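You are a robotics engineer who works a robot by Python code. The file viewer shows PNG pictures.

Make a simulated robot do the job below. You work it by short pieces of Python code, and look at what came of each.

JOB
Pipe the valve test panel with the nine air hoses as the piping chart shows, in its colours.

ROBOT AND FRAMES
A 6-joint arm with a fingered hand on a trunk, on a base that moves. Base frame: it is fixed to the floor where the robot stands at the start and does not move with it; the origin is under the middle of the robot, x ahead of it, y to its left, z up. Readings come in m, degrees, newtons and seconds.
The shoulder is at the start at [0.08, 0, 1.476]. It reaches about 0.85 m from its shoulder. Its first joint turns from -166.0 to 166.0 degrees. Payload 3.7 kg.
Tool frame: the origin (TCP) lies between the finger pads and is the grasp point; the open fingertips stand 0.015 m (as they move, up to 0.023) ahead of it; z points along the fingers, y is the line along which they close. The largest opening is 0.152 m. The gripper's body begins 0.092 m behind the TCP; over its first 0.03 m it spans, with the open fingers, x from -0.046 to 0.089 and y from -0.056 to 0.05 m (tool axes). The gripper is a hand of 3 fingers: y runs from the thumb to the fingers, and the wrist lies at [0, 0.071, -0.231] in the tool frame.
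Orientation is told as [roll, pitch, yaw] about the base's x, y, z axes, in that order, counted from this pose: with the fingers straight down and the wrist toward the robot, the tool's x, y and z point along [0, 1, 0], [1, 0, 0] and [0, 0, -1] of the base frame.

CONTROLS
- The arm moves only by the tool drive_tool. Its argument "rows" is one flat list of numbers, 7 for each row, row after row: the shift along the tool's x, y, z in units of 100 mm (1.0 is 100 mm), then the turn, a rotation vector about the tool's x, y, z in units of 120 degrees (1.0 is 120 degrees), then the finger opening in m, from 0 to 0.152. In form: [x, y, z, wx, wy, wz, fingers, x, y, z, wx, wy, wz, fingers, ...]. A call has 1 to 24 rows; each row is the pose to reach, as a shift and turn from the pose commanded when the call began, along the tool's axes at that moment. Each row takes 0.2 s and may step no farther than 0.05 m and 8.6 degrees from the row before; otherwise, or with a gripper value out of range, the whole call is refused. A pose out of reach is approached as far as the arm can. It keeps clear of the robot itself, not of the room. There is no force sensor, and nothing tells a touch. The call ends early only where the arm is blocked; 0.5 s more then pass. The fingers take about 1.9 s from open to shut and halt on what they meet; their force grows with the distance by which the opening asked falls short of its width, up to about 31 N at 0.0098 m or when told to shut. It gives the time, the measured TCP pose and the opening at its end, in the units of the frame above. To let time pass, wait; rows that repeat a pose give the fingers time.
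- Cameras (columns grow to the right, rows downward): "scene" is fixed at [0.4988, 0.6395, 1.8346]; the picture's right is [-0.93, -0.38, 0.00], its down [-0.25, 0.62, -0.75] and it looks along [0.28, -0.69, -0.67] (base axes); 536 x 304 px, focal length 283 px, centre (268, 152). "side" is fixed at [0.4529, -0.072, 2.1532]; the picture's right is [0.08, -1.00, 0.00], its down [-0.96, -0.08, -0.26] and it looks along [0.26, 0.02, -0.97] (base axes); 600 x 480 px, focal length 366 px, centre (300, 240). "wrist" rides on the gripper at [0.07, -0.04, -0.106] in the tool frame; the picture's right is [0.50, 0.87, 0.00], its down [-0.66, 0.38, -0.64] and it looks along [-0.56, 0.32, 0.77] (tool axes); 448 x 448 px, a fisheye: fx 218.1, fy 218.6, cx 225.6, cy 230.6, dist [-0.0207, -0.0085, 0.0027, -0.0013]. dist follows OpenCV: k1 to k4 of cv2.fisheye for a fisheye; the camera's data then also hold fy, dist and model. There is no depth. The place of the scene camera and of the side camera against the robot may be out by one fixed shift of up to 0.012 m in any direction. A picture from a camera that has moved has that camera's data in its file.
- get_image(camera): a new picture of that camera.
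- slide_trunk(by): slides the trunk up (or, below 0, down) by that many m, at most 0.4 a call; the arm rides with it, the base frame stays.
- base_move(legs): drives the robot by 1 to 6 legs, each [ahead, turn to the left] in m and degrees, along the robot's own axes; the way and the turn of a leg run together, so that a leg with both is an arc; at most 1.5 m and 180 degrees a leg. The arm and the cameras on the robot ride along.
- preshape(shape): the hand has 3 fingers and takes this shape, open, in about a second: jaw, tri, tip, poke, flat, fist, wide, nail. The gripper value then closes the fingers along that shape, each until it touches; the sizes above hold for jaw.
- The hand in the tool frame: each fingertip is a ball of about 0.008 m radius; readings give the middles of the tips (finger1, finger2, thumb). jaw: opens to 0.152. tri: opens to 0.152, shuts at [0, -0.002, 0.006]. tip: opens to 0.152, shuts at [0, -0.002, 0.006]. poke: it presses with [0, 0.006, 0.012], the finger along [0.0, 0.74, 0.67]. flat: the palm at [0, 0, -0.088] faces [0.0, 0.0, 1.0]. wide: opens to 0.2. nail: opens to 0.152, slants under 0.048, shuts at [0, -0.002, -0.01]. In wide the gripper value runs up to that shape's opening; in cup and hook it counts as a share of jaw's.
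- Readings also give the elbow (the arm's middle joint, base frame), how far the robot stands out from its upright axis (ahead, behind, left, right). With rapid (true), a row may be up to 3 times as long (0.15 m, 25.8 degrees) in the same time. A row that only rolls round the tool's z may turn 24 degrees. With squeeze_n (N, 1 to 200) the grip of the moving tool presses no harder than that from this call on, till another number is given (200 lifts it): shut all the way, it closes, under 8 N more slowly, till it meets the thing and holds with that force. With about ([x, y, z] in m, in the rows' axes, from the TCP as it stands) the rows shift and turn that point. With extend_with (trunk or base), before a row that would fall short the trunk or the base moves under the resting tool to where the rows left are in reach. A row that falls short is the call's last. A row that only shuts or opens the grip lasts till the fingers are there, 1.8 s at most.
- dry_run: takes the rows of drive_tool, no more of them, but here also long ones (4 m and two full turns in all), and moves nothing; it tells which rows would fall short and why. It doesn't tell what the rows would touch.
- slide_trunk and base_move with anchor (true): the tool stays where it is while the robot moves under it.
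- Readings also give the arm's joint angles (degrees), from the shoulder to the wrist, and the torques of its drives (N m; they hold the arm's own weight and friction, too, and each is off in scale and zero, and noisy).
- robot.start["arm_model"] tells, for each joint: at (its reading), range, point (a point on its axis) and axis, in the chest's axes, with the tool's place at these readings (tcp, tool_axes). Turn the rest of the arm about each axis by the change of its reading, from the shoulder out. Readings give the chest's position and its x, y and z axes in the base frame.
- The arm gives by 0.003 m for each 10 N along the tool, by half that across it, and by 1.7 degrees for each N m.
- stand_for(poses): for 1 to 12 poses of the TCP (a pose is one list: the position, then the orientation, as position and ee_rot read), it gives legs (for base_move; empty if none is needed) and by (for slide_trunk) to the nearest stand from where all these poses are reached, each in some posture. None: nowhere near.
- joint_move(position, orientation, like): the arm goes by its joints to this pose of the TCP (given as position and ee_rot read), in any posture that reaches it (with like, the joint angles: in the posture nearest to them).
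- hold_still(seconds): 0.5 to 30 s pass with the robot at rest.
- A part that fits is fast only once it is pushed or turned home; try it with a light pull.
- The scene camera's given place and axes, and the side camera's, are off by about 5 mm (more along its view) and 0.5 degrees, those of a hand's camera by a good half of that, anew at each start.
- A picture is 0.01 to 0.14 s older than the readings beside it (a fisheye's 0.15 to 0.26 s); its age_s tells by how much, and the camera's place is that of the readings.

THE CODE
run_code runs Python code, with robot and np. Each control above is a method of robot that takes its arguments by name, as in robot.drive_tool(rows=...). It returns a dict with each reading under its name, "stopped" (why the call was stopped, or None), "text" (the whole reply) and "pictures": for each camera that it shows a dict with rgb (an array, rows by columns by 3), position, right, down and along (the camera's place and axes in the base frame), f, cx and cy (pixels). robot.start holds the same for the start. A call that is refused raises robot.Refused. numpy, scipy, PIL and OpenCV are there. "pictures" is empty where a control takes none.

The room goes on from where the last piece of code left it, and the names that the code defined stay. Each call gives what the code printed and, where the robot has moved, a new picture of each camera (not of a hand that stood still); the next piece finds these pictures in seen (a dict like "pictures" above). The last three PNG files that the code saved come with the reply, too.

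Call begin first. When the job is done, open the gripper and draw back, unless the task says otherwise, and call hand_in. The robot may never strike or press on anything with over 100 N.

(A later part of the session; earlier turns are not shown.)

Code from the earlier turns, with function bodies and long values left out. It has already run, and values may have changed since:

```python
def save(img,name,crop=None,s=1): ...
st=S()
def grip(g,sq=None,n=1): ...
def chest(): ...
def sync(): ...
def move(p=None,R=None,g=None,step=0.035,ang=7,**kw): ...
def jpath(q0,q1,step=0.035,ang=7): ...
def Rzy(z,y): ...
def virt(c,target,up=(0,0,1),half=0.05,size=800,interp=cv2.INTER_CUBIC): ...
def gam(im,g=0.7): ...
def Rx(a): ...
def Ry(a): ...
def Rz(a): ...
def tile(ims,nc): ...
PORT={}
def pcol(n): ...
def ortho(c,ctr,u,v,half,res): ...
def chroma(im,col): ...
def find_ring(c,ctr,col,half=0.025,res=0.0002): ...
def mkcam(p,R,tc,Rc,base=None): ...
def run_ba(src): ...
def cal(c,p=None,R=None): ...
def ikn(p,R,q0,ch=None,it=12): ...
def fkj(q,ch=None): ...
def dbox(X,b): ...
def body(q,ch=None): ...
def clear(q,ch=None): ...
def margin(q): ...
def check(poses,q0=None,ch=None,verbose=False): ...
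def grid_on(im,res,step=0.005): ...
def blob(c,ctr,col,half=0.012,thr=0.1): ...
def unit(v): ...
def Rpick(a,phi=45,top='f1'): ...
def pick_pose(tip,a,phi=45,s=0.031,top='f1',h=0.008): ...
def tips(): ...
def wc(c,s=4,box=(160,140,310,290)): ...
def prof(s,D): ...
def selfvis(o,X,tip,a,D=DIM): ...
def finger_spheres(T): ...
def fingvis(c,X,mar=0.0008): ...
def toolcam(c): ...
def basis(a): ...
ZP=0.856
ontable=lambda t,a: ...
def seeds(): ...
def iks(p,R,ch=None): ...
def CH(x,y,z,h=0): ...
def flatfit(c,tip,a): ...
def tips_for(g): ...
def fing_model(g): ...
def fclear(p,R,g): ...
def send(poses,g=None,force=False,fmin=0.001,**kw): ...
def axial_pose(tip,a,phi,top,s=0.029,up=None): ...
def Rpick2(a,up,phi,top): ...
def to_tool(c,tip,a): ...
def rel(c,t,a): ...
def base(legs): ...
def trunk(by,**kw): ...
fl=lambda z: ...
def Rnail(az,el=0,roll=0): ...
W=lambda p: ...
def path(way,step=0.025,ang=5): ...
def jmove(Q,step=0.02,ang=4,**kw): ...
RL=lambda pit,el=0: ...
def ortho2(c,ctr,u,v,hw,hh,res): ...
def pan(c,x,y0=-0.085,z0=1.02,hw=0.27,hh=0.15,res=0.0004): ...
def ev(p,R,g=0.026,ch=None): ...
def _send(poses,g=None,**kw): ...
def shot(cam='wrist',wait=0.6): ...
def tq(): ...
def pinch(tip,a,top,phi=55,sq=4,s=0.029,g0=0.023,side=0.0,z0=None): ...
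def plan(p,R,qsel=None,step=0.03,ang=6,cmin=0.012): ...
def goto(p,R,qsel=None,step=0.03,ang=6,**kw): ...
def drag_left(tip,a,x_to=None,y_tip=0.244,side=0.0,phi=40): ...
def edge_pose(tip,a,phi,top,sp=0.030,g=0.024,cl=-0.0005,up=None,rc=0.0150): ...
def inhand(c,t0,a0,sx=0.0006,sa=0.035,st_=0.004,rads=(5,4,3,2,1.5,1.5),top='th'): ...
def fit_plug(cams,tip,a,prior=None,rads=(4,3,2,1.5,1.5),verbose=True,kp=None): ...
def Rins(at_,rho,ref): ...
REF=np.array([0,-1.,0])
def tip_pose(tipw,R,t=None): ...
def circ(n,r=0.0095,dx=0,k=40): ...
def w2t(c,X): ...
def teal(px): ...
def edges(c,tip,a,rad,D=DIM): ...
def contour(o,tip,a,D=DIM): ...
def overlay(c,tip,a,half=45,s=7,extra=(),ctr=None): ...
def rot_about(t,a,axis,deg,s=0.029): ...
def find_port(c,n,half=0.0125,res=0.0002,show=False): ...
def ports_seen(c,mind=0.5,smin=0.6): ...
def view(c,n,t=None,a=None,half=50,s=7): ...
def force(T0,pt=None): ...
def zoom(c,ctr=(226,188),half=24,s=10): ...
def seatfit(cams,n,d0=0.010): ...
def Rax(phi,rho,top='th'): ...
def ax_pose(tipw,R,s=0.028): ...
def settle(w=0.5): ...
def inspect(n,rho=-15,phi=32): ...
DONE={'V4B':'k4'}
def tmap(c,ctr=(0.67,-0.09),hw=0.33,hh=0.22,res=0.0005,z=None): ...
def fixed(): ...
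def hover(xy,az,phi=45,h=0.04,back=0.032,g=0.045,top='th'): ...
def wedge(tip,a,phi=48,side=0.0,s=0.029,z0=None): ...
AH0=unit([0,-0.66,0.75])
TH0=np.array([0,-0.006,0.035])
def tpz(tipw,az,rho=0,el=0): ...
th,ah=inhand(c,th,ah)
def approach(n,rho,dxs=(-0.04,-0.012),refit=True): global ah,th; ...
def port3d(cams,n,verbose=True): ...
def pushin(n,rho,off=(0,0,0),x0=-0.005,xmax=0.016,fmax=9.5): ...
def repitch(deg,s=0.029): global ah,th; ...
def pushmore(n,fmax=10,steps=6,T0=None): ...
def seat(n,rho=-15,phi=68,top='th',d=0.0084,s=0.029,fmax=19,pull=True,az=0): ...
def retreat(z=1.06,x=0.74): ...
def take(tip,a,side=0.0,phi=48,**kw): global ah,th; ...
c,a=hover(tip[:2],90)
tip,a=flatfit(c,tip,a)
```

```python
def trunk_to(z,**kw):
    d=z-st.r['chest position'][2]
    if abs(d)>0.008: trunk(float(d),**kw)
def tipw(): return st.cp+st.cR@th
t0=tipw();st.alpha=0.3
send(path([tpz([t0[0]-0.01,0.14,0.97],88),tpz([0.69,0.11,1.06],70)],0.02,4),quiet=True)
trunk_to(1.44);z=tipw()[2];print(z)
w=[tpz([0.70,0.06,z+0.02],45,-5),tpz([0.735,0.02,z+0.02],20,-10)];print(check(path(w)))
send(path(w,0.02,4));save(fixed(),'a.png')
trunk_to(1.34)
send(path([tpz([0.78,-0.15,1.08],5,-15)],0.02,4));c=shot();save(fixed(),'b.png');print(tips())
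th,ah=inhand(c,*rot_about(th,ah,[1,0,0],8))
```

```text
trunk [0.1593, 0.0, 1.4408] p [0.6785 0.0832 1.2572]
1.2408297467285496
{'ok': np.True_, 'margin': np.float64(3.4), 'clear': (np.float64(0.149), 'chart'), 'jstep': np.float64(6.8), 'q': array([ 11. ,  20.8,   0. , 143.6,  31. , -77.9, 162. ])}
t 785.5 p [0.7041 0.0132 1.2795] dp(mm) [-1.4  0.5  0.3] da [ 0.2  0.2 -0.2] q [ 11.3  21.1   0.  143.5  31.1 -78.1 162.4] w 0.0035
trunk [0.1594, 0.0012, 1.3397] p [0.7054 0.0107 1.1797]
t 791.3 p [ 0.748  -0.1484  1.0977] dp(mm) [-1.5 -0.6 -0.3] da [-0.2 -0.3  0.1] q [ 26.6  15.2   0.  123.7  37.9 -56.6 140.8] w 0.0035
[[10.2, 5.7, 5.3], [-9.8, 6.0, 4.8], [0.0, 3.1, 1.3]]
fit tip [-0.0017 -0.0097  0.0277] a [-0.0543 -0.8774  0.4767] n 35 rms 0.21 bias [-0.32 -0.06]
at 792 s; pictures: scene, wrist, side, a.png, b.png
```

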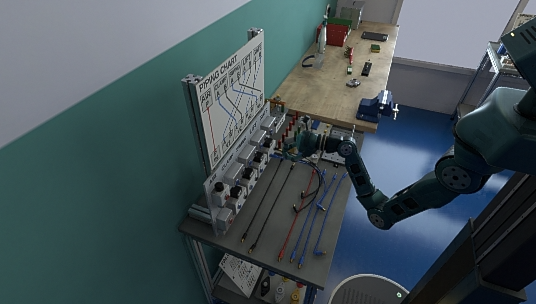

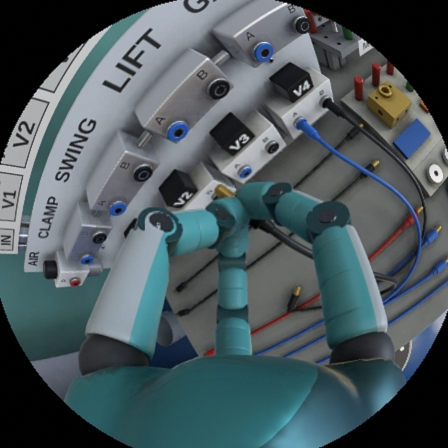

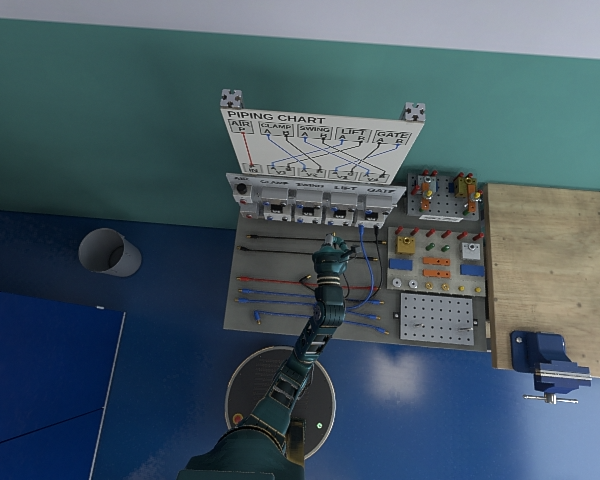

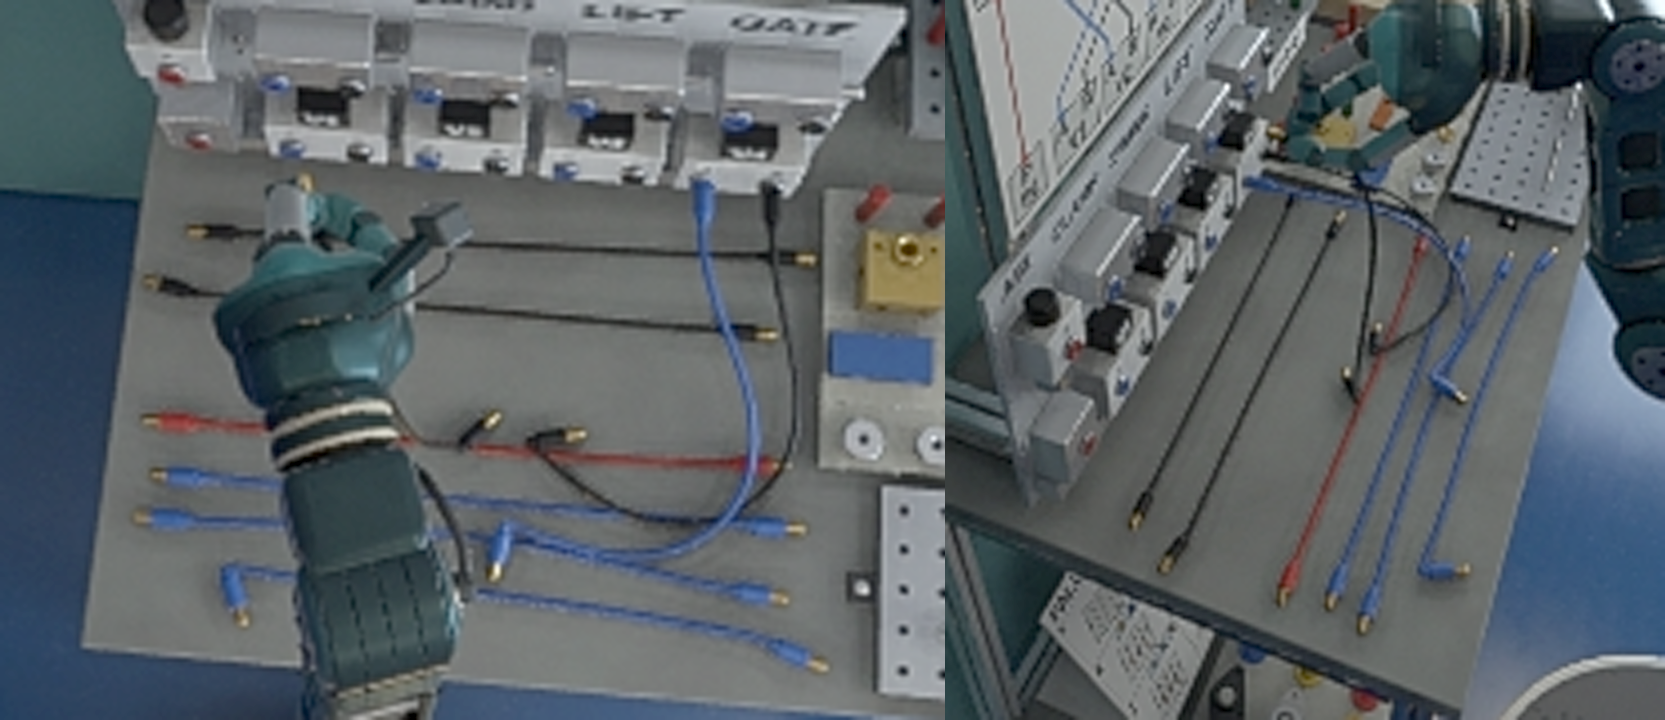

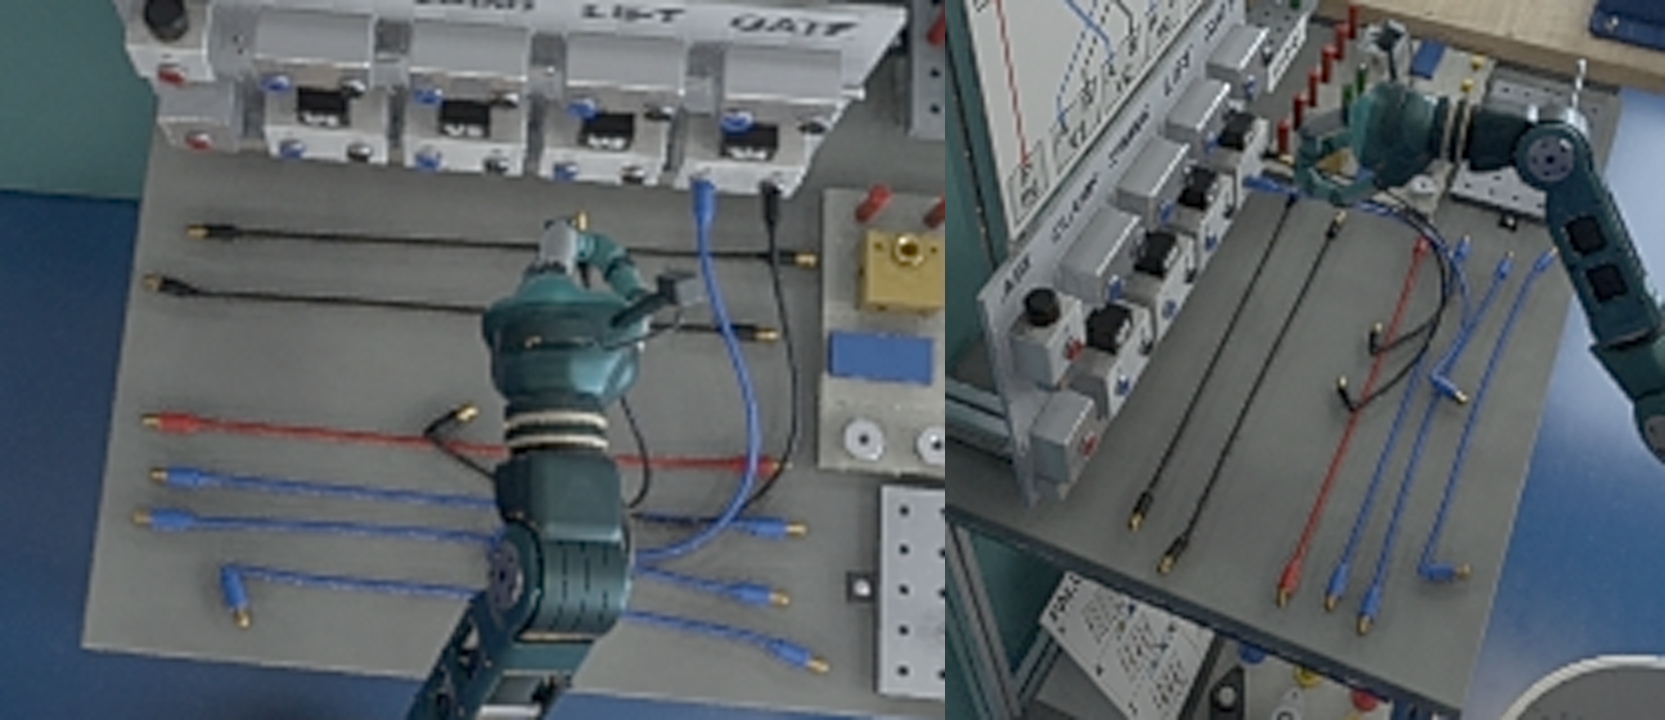

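```python
def start_in(n,rho,off=(0,0,0.0005),phi_to=40):
    Ri=Rins(ah,rho,REF);p=tip_pose(PORT[n]+off,Ri);st.alpha=0.3
    ck=check([(p+[0.003,0,0],Ri)]);assert ck['clear'][0]>0.002 and ck['margin']>1,ck
    for k in range(2): move(p+[-0.005,0,0],Ri,quiet=True,force=True)
    settle();st.alpha=0;c0=shot(wait=0);T0=tq();im0=view(c0,n,half=36,s=6);log=[]
    for dx in (-0.002,0,0.002,0.004):
        move(p+[dx,0,0],Ri,quiet=True,force=True);settle();F=force(T0);log.append((round(dx*1000),float(round((st.p-p)[0]*1000,1)),F.round(1).tolist()))
        if -F[0]>5: break
    print(log);c1=shot(wait=0)
    return np.hstack([im0,view(c1,n,half=36,s=6)]),-F[0]
def finish_in(n,phi_to=40):
    phi=np.degrees(np.arcsin(ah[2]))
    if phi<phi_to-4: repitch(phi_to-phi)
    settle();T0=tq();p=st.cp.copy();log=[]
    for k in (1,2,3):
        move(p+[0.002*k,0,0],quiet=True,force=True);settle();F=force(T0);log.append((2*k,float(round((st.p+st.R@th-PORT[n])[0]*1000,1)),F.round(1).tolist()))
        if -F[0]>4.5: break
    print(log);c=shot(wait=0);im=view(c,n,half=36,s=6)
    move(st.cp+[-0.002,0,0],quiet=True,force=True);return im
ims,c=approach('V3B',-15,(-0.04,-0.015,-0.010))
im,F=start_in('V3B',-15)
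save(im,'a.png');print(tips(),clear(st.q))
```

```text
fit tip [-0.0008 -0.0104  0.0266] a [-0.0306 -0.9019  0.4309] n 32 rms 0.27 bias [-0.11  0.03]
-0.04 tip-port [-39.6  -0.8   1.5] axis [ 0.998 -0.004  0.055] port (array([ 0.    , -0.0006, -0.0024]), 0.6491053104400635, 0.9906852841377258)
fit tip [-0.0009 -0.0106  0.0263] a [-0.0309 -0.9061  0.4219] n 34 rms 0.19 bias [-0.23 -0.01]
-0.015 tip-port [-15.3  -0.1   0.6] axis [ 1.    -0.001  0.011] port (array([ 0.    ,  0.0002, -0.004 ]), 0.6216104030609131, 0.9764914512634277)
fit tip [-0.0009 -0.0106  0.0262] a [-0.0291 -0.9089  0.4159] n 34 rms 0.19 bias [-0.23  0.01]
-0.01 tip-port [-10.1   0.2   0.5] axis [ 1.    -0.001  0.008] port (array([ 0.    ,  0.0006, -0.0036]), 0.6285946369171143, 0.9820359349250793)
q [ 17.7  26.9   0.   88.5   8.4 -48.8 151.1] [[10.2, 5.7, 5.3], [-9.8, 6.0, 4.8], [0.0, 3.1, 1.3]]
[(-2, -3.6, [0.1, 0.2, 0.1]), (0, -0.3, [-0.4, 0.1, -0.4]), (2, 1.5, [-0.7, -0.1, 0.2]), (4, 4.6, [-0.3, 0.2, 0.2])]
[[7.5, 4.2, 6.6], [-7.3, 3.8, 7.1], [-0.5, -2.5, 4.9]] (np.float64(0.009362360542380328), 'cLIA')
at 805 s; pictures: scene, wrist, side, a.png
```

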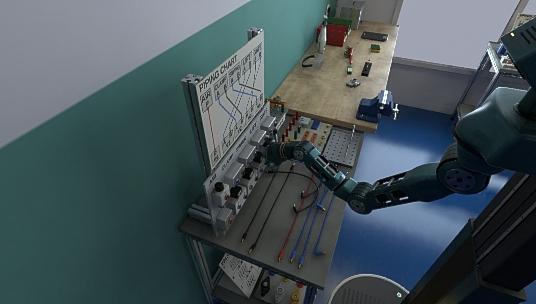

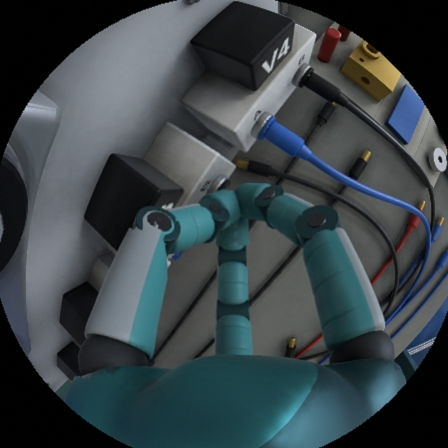

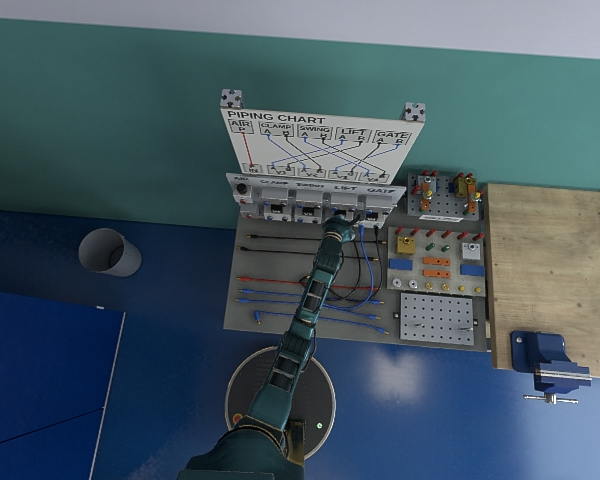

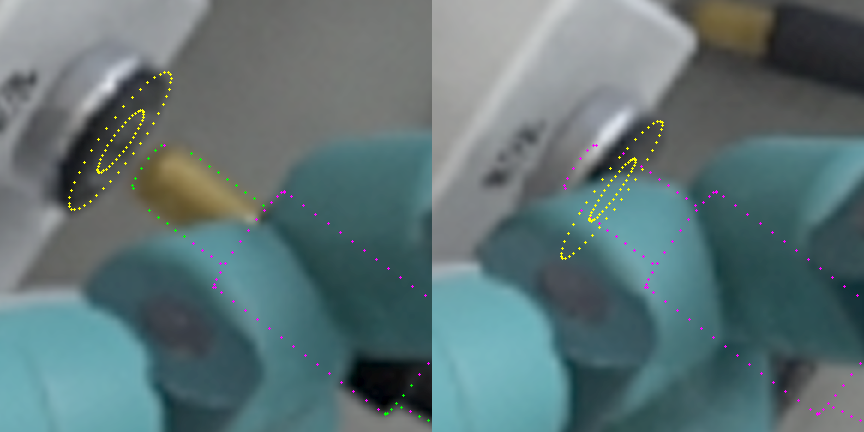

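```python
print(fclear(st.cp,st.cR,0.013))
st.alpha=0.3
move(st.cp+[-0.03,0,0.005],quiet=True,force=True);grip(0.06,n=4)
R=Rax(48,0);move([0.76,-0.19,0.97],R,quiet=True);c=shot()
save(tmap(c,(0.76,-0.2),0.14,0.12,0.0003),'a.png');save(fixed(),'b.png')
```

```text
(-0.003212334950732321, 'sol')
at 809 s; pictures: scene, wrist, side, a.png, b.png
```

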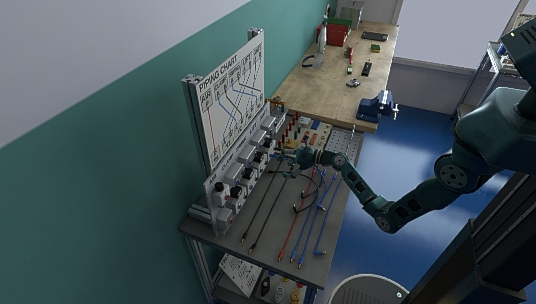

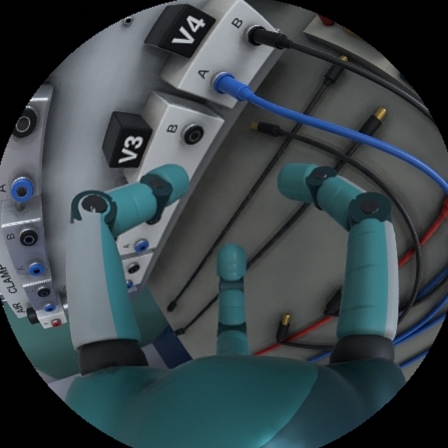

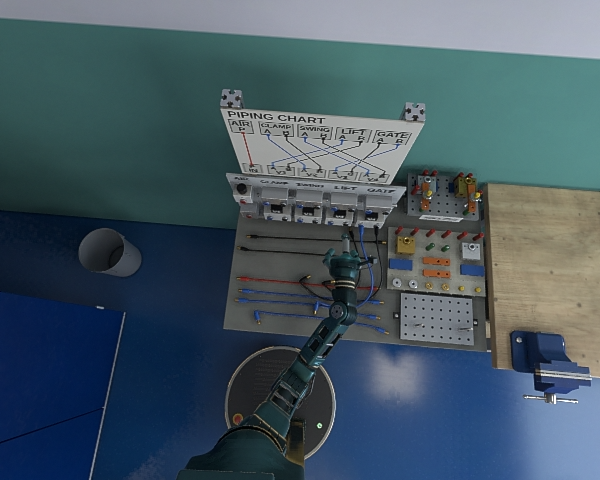

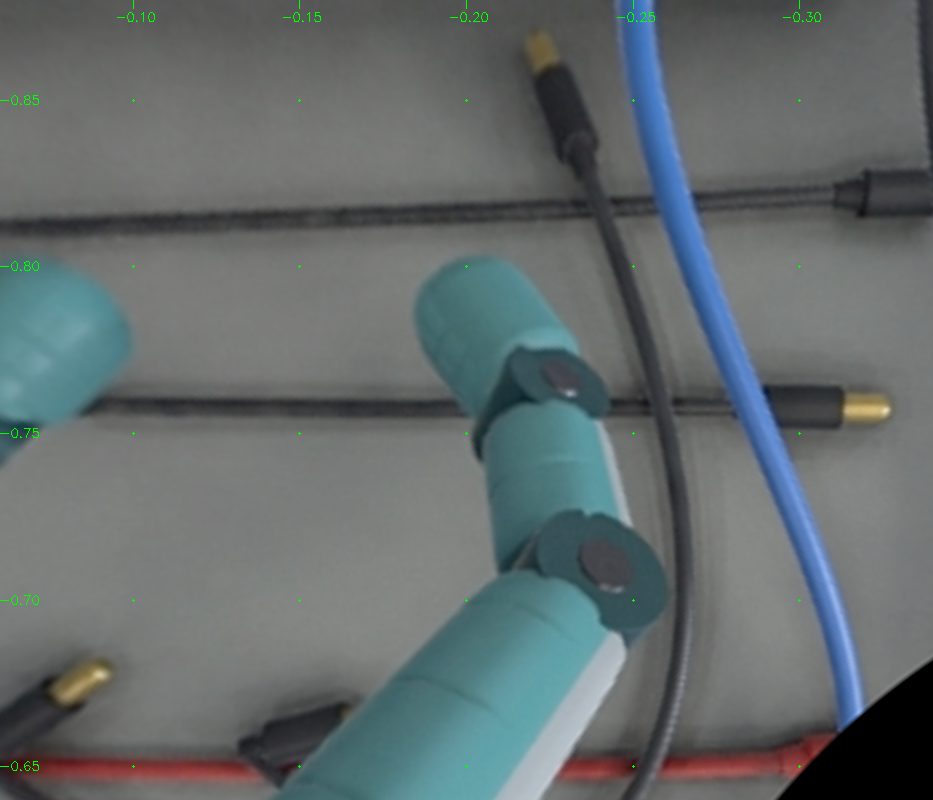

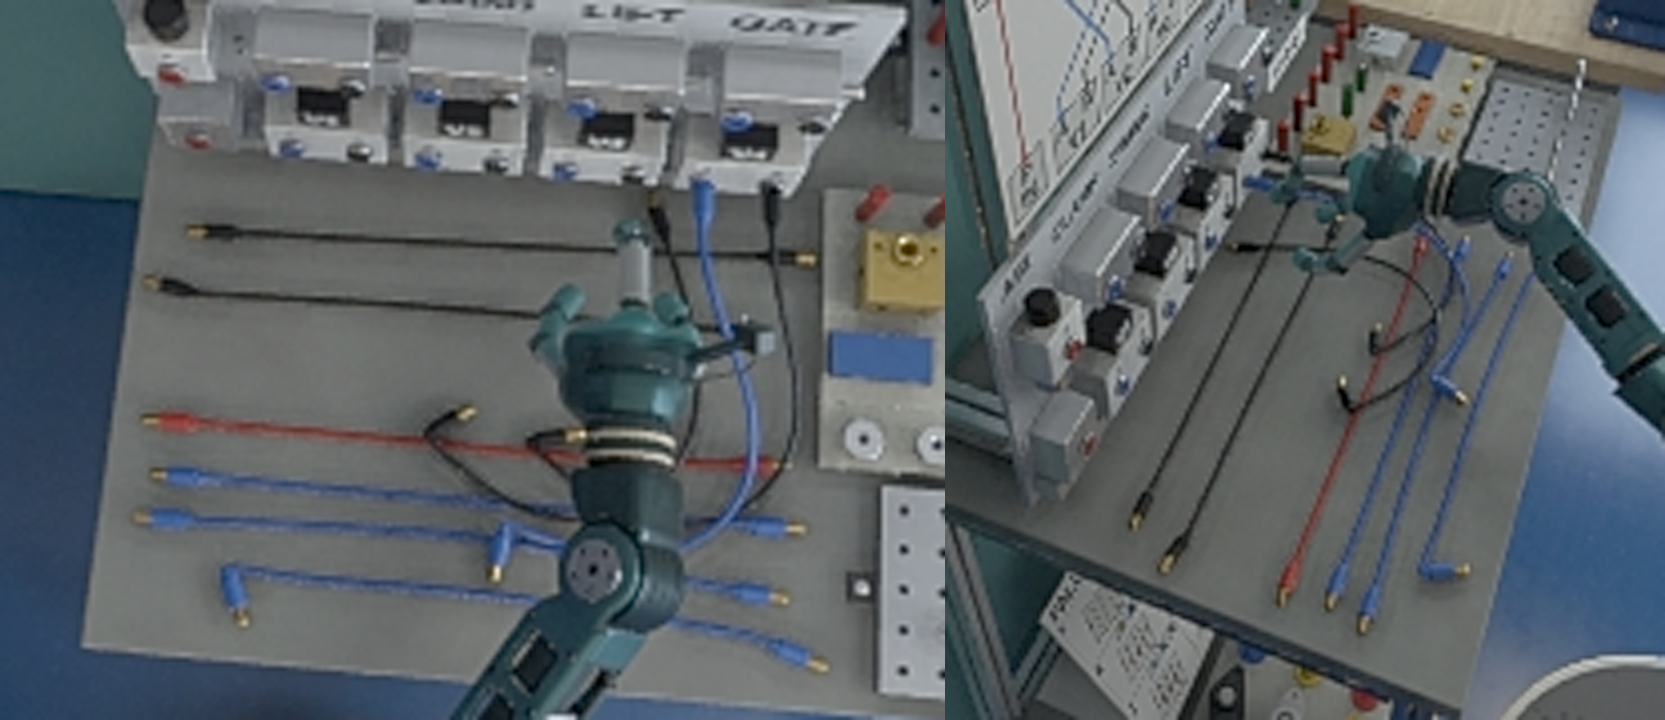

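```python
st.alpha=0.3;grip(0.045,n=3)
move([0.72,-0.15,1.05],quiet=True)
trunk_to(1.25,anchor=True)
for az in (80,70):
    a=np.array([np.cos(np.radians(az)),np.sin(np.radians(az)),0]);pp,R=pick_pose([0.76,0.175,ZP],a,48,s=0.029,top='th',h=0.01);print(az,ev(pp,R))
c,a=hover([0.76,0.175],78)
save(tmap(c,(0.76,0.14),0.07,0.07,0.0002),'a.png')
tip,a=flatfit(c,[0.76,0.176,ZP],a);save(overlay(c,tip,a),'b.png')
```

```text
trunk [0.1586, 0.0002, 1.2489] p [ 0.7198 -0.1506  1.0514]
80 [([9, 34, 0, 61, 88, -88, 95], 0.018, 'cV1A')]
70 [([8, 25, 0, 76, 86, -78, 102], 0.027, 'table')]
q [  8.3  32.5   0.   71.2  84.3 -87.3 104.1]
fit tip [0.7628 0.1805 0.856 ] a [ 0.1725  0.985  -0.    ] n 78 rms 0.2 bias [-0.11 -0.09]
at 818 s; pictures: scene, wrist, side, a.png, b.png
```

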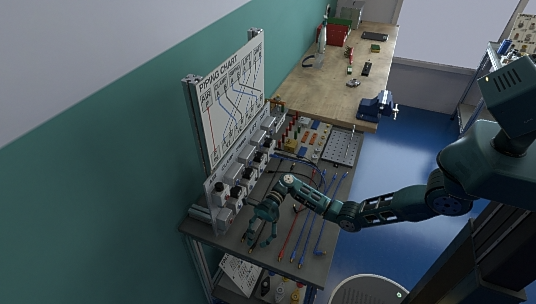

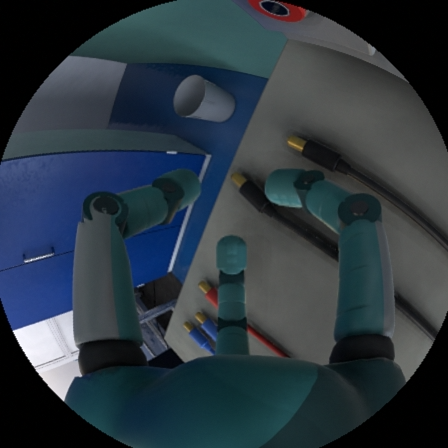

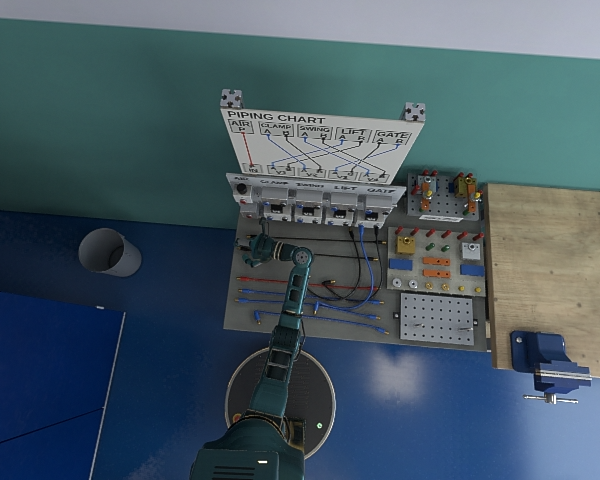

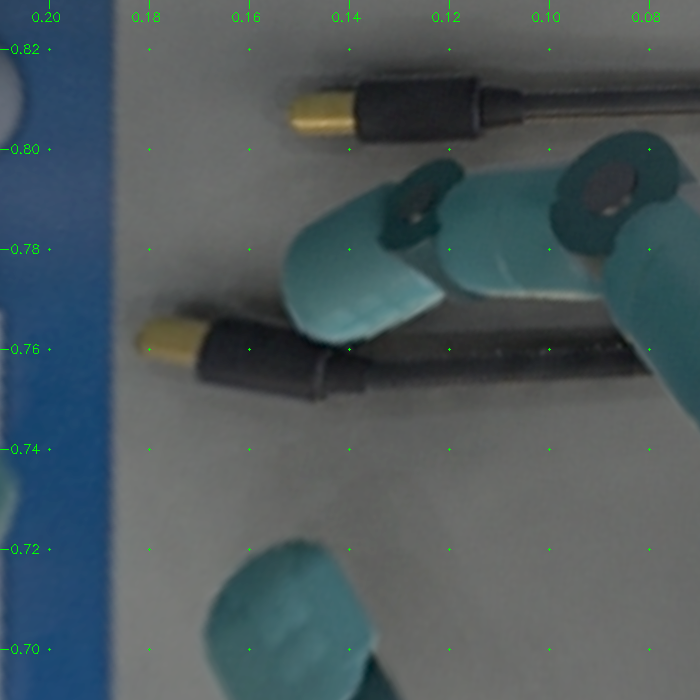

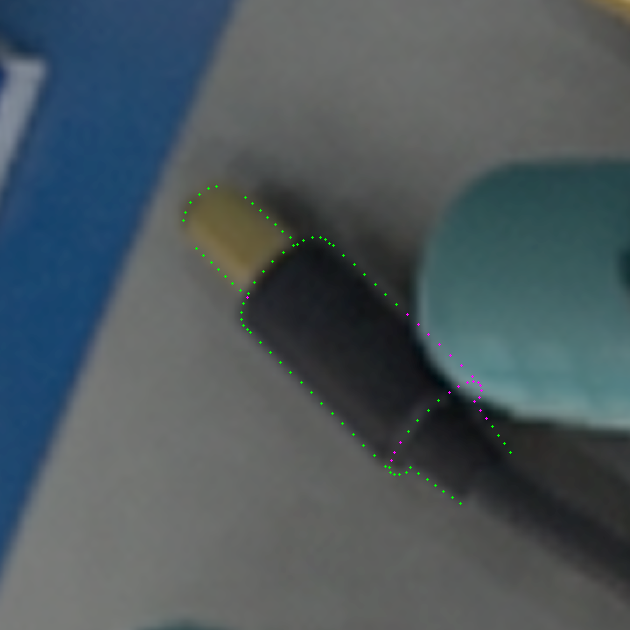

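```python
def lower_on(tip,a,phi=48,s=0.029,g0=0.023,side=0.0,z0=None,top='th'):
    z0=ZP if z0 is None else z0
    a=unit([a[0],a[1],0]);pp,R=pick_pose([tip[0],tip[1],z0],a,phi,s=s,top=top,h=0.010);pp=pp+side*np.cross([0,0,1],a)
    ck=check([(pp+[0,0,0.018],R),(pp+[0,0,-0.003],R)]);assert ck['ok'] and ck['q'][3]>25,ck
    if abs(st.g-g0)>0.003: grip(g0,n=6)
    st.alpha=0.3;move(pp+[0,0,0.018],R,quiet=True)
    c=shot();t1,a1=fit_plug([c],tip,a,prior=lambda t,a:[(t[2]-z0)/3e-5,a[2]/0.001],rads=(3,2,1.5));dd=t1-tip;dd[2]=0
    if np.linalg.norm(dd)<0.004: pp=pp+dd;tip=tip+dd
    st.alpha=0
    move(pp+[0,0,0.007],quiet=True,force=True);T0=tq();d0=(st.p-st.cp)[2]
    for dz in (0.003,0.0,-0.0015,-0.003):
        move(pp+[0,0,dz],quiet=True,force=True);d=(st.p-st.cp)[2]-d0;dT=tq()-T0;print('  down',dz,round(d*1000,1),dT[[1,3,4,5]].round(1))
        if dT[1]+dT[3]<-3.2: break
    c0=shot();tw,aw=to_tool(c0,tip,a);t,a_=fit_plug([toolcam(c0)],tw,aw,prior=lambda t,a_:[(c0['R']@(t-tw))[2]/5e-4,(c0['R']@a_)[2]/0.005],rads=(3,2,1.5))
    return c0,t,a_
def hv(c,t,a,half=40,s=6): return overlay(toolcam(c),t,a,half=half,s=s,ctr=(228,196))
c0,th,ah=lower_on(tip,a,s=0.031);ims=[hv(c0,th,ah)];print(tips())
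for g in (0.013,0.009):
    grip(g,sq=30,n=3);settle();print(g,st.r['grip_width'],tips());c=shot(wait=0);ims.append(hv(c,th,ah))
save(np.hstack(ims),'a.png')
```

```text
fit tip [0.7627 0.18   0.856 ] a [ 0.1753  0.9845 -0.    ] n 67 rms 0.23 bias [-0.25 -0.15]
  down 0.003 -0.4 [ 0.8 -0.2  0.   0. ]
  down 0.0 0.2 [ 0.6 -0.2 -0.1 -0. ]
  down -0.0015 1.6 [ 0.  -0.8 -0.2 -0. ]
  down -0.003 2.5 [-2.4 -1.4 -1.2 -0.2]
fit tip [ 0.0009 -0.0106  0.031 ] a [ 0.0192 -0.6664  0.7453] n 71 rms 0.27 bias [-0.2  -0.15]
[[16.3, 9.2, 6.2], [-15.8, 9.4, 6.3], [-0.1, -19.5, 6.2]]
0.013 0.016 [[12.3, 7.4, 4.8], [-12.5, 7.0, 5.1], [-0.2, -5.7, -0.1]]
0.009 0.0155 [[11.3, 7.1, 4.0], [-11.8, 7.3, 4.3], [-0.8, -2.0, -1.9]]
at 829 s; pictures: scene, wrist, side, a.png
```

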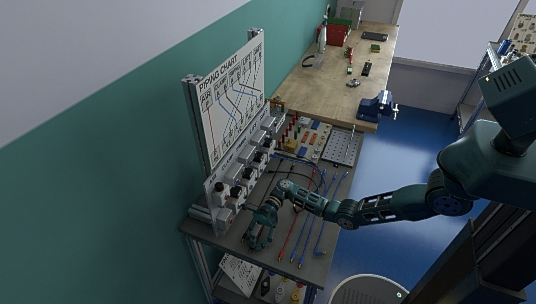

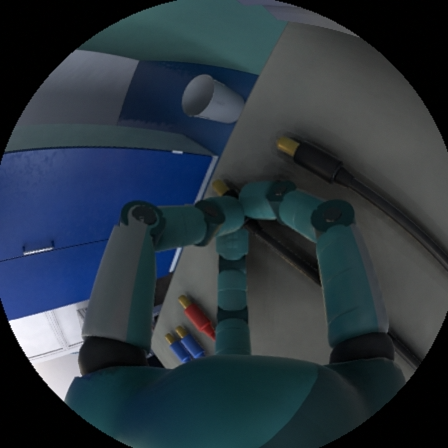

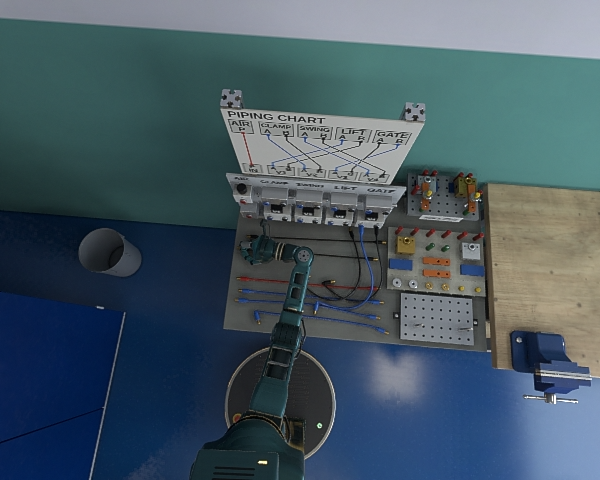

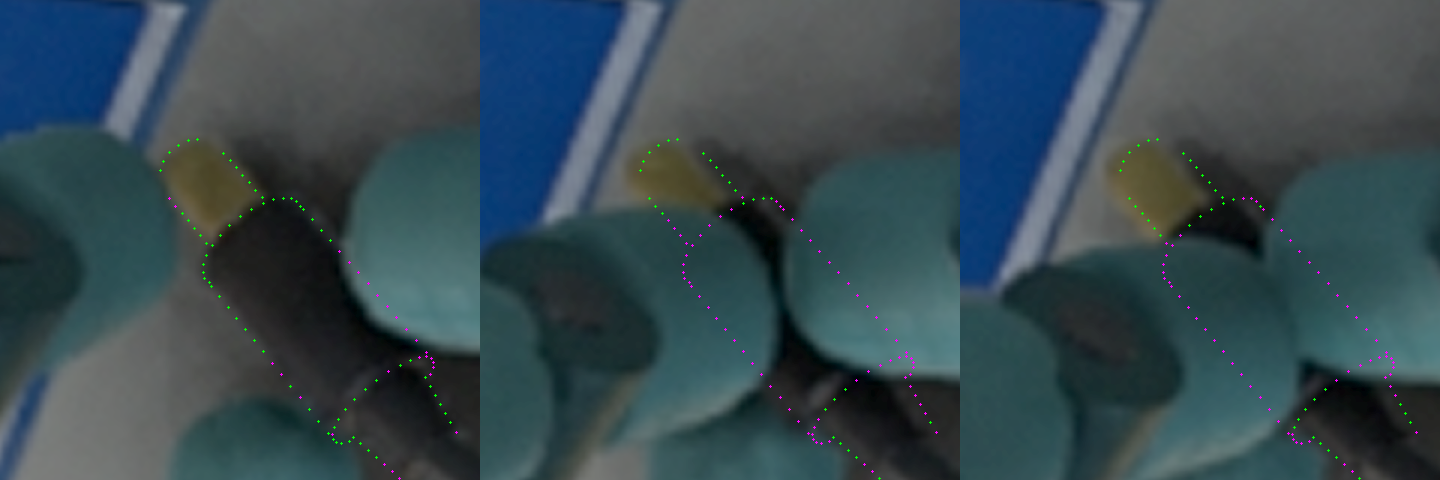

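```python
move(st.cp+[0,0,0.006],step=0.002,force=True,quiet=True);move(st.cp+[0,0,0.02],step=0.005,force=True,quiet=True);st.alpha=0.3
c=shot();print(st.r['grip_width'],tips());th,ah=inhand(c,th,ah);print(rel(c,th,ah));ims=[hv(c,th,ah)]
t0=tipw()
send(path([tpz([t0[0]-0.02,0.15,0.97],78),tpz([0.70,0.11,1.06],65)],0.02,4),quiet=True)
c=shot();print(st.r['grip_width'],tips());th,ah=inhand(c,th,ah);print(rel(c,th,ah));ims.append(hv(c,th,ah))
save(np.hstack(ims),'a.png');save(fixed(),'b.png')
```

```text
0.0149 [[10.0, 7.3, 3.6], [-11.8, 7.3, 4.3], [0.1, -2.1, -0.9]]
fit tip [-0.0019 -0.0101  0.033 ] a [-0.0394 -0.6119  0.79  ] n 34 rms 0.29 bias [-0.37 -0.08]
[(np.float64(34.4), np.float64(11.4), [10.5, -3.6, -2.3]), (np.float64(32.9), np.float64(11.8), [-11.2, -2.7, -2.7]), (np.float64(31.8), np.float64(14.4), [0.7, -11.4, -8.8])]
0.015 [[10.0, 7.3, 3.6], [-11.4, 7.7, 4.0], [0.4, -2.8, 0.0]]
fit tip [-0.0016 -0.0095  0.034 ] a [-0.0284 -0.6105  0.7915] n 34 rms 0.28 bias [-0.59 -0.05]
[(np.float64(34.6), np.float64(11.8), [10.6, -4.4, -3.0]), (np.float64(33.9), np.float64(11.8), [-10.8, -3.5, -3.1]), (np.float64(31.0), np.float64(15.5), [1.1, -12.3, -9.4])]
at 836 s; pictures: scene, wrist, side, a.png, b.png
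```

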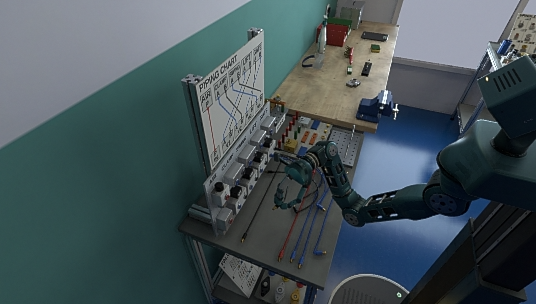

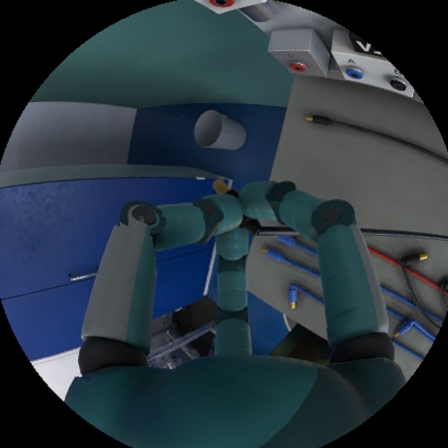

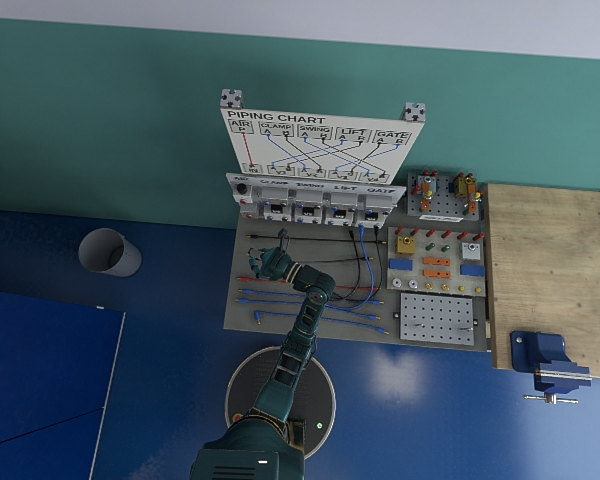

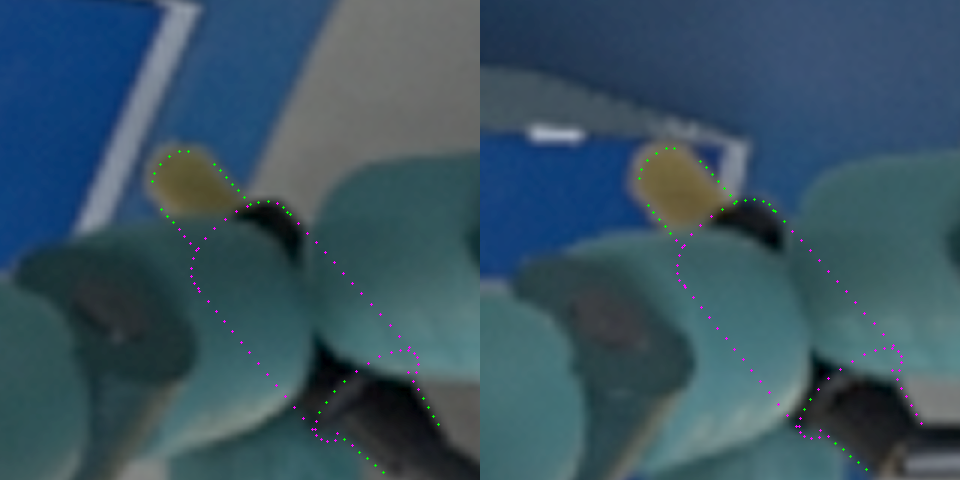

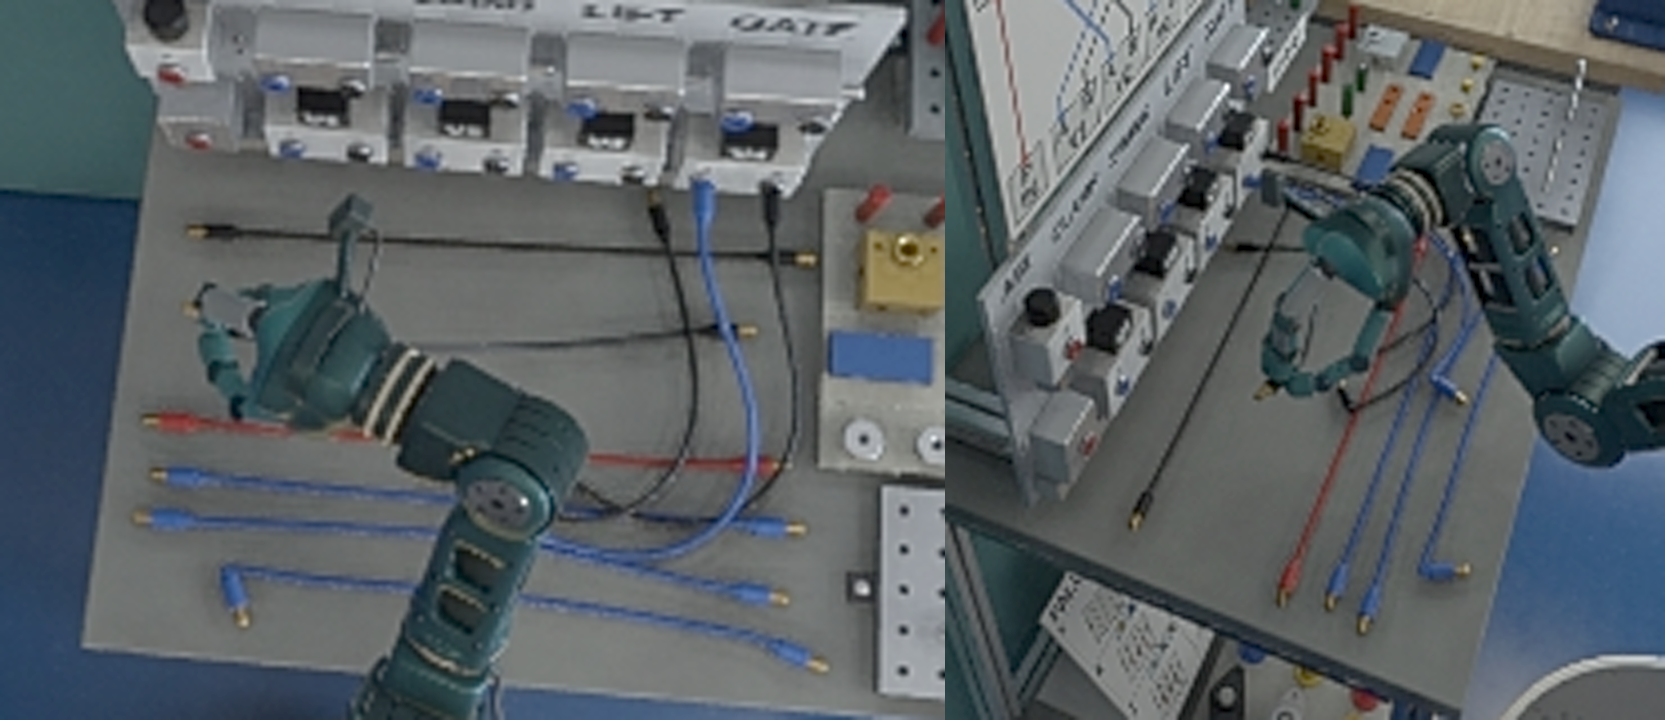

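```python
trunk_to(1.475);z=tipw()[2];print(z)
w=[tpz([0.70,0.07,z+0.02],45,-5),tpz([0.70,0.03,z+0.01],25,-10)];print(check(path(w)))
send(path(w,0.02,4));settle(1.5);save(fixed(),'a.png')
```

```text
trunk [0.1585, 0.0004, 1.4727] p [0.6857 0.0826 1.3029]
1.287643649107762
{'ok': np.False_, 'margin': np.float64(-2.1), 'clear': (np.float64(0.15), 'chart'), 'jstep': np.float64(5.8), 'q': array([ 14.9,  19.9,   0. , 149.1,  39.6, -82.7, 163. ])}
Traceback (most recent call last):
  File "code111", line 3, in <module>
    send(path(w,0.02,4));settle(1.5);save(fixed(),'a.png')
    ~~~~^^^^^^^^^^^^^^^^
  File "code33", line 20, in send
    if not force and (not ck['ok'] or fc[0]<min(fmin,f0-1e-4)): raise RuntimeError('not sent: '+str(ck)+str(fc))
                                                                ^^^^^^^^^^^^^^^^^^^^^^^^^^^^^^^^^^^^^^^^^^^^^^^^
RuntimeError: not sent: {'ok': np.False_, 'margin': np.float64(-2.1), 'clear': (np.float64(0.148), 'chart'), 'jstep': np.float64(4.8), 'q': array([ 14.9,  19.9,   0. , 149.1,  39.6, -82.7, 163. ])}(0.18060733176367677, 'chart')
at 840 s; pictures: scene, wrist, side
```

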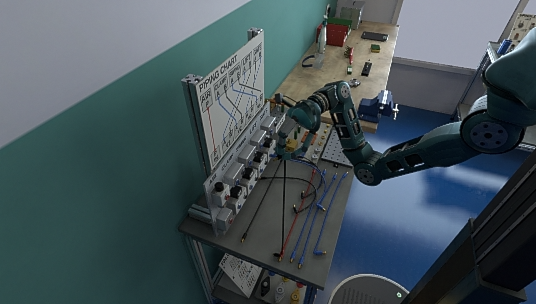

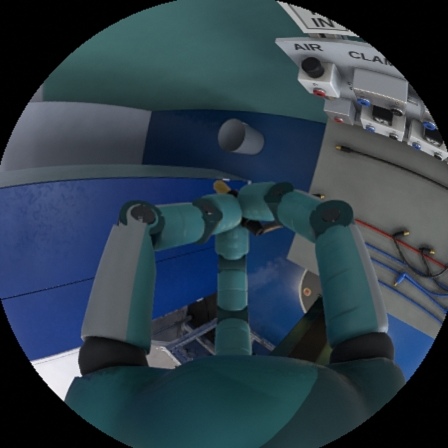

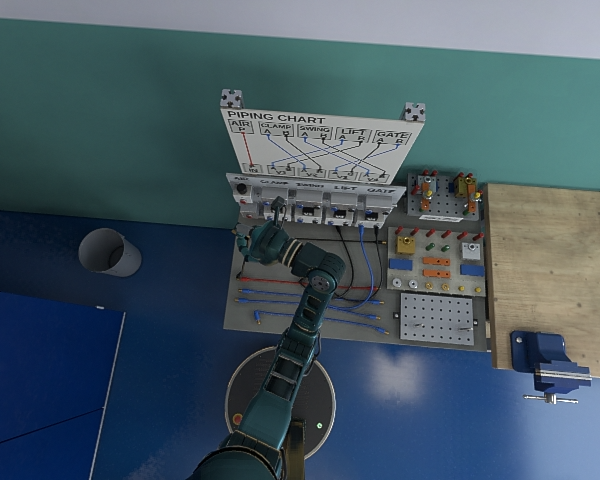

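```python
settle(3)
w=[tpz([0.72,0.06,z],45,-5),tpz([0.735,0.03,z],28,-10)];print(check(path(w)))
send(path(w,0.008,2));settle(3);save(fixed(),'a.png')
```

```text
{'ok': np.True_, 'margin': np.float64(7.4), 'clear': (np.float64(0.146), 'chart'), 'jstep': np.float64(6.2), 'q': array([ 15.3,  21.4,   0. , 139.6,  43.9, -77.4, 156.9])}
t 849.4 p [0.7063 0.0189 1.3068] dp(mm) [-0.5  0.2  0.8] da [ 0.2 -0.2 -0.1] q [ 15.3  21.6   0.  139.9  43.6 -77.6 157.4] w 0.0155
at 853 s; pictures: scene, wrist, side, a.png
```

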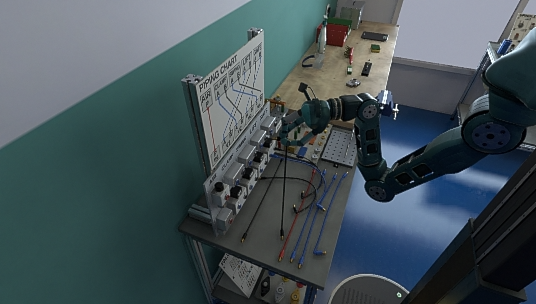

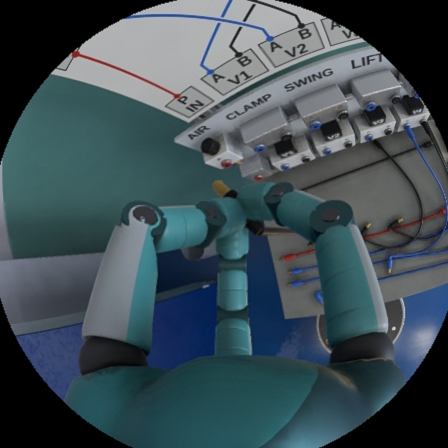

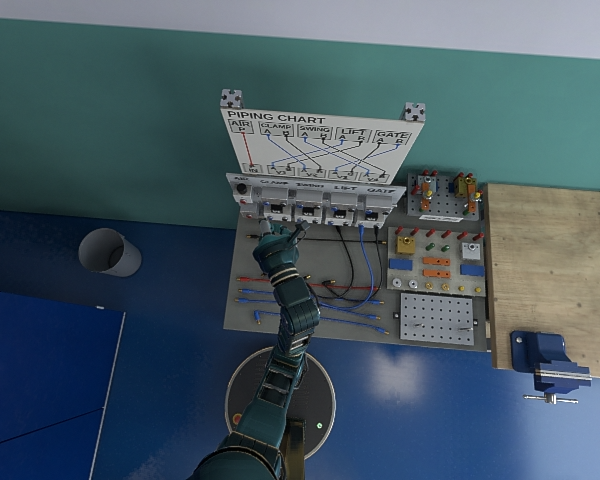

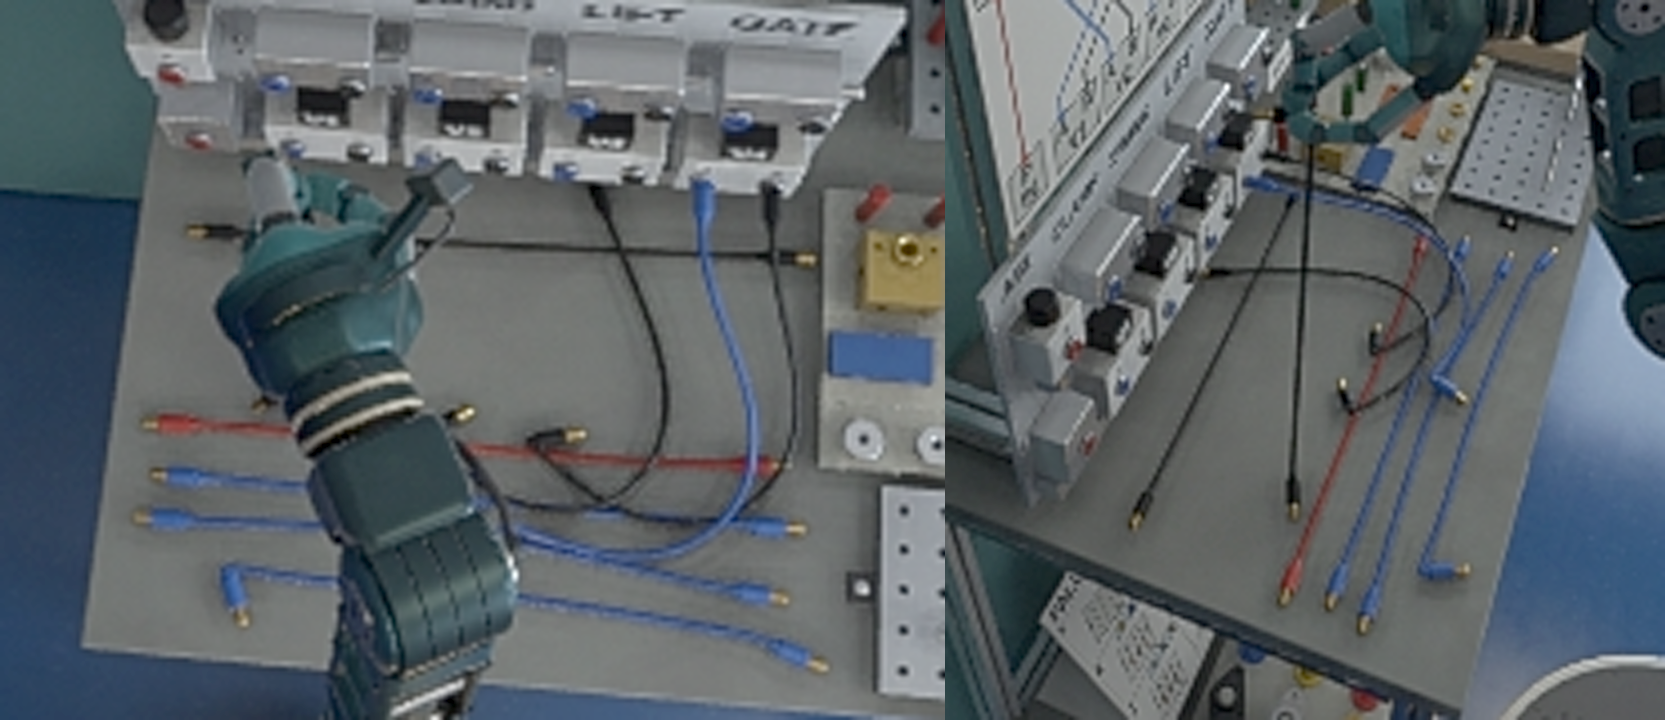

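```python
def opts(n,xyz,phis=(50,68),rhos=(-45,-30,-15,0,15)):
    for rho in rhos:
        out=[]
        for phi in phis:
            R=Rax(phi,rho);p=ax_pose(PORT[n]+[0.005,0,0],R);out.append([e[:2] for e in ev(p,R,ch=CH(*xyz))])
        print(n,rho,out)
opts('V3B',(0.158,0,1.40),rhos=(-15,0));opts('V3B',(0.158,0,1.34),rhos=(-15,0))
```

```text
V3B -15 [[([26, 18, 0, 69, -84, 26, -111], 0.066), ([26, 18, 0, 69, 96, -26, 69], 0.066)], [([29, 23, 0, 45, 137, -52, 26], 0.065), ([29, 23, 0, 45, -43, 52, -154], 0.065)]]
V3B 0 [[([29, 21, 0, 66, 96, -29, 83], 0.07), ([29, 21, 0, 66, -84, 29, -97], 0.07)], [([30, 23, 0, 44, 142, -50, 37], 0.066), ([30, 23, 0, 44, -38, 50, -143], 0.066)]]
V3B -15 [[([26, 18, 0, 83, 69, -28, 99], 0.066), ([26, 18, 0, 83, -111, 28, -81], 0.066)], [([29, 17, 0, 68, -56, 40, -136], 0.065), ([29, 17, 0, 68, 124, -40, 44], 0.065)]]
V3B 0 [[([29, 20, 0, 81, 72, -30, 111], 0.07), ([29, 20, 0, 81, -108, 30, -69], 0.07)], [([30, 18, 0, 67, -51, 38, -125], 0.066), ([30, 18, 0, 67, 129, -37, 55], 0.066)]]
at 853 s; pictures: none, as the robot has not moved
```

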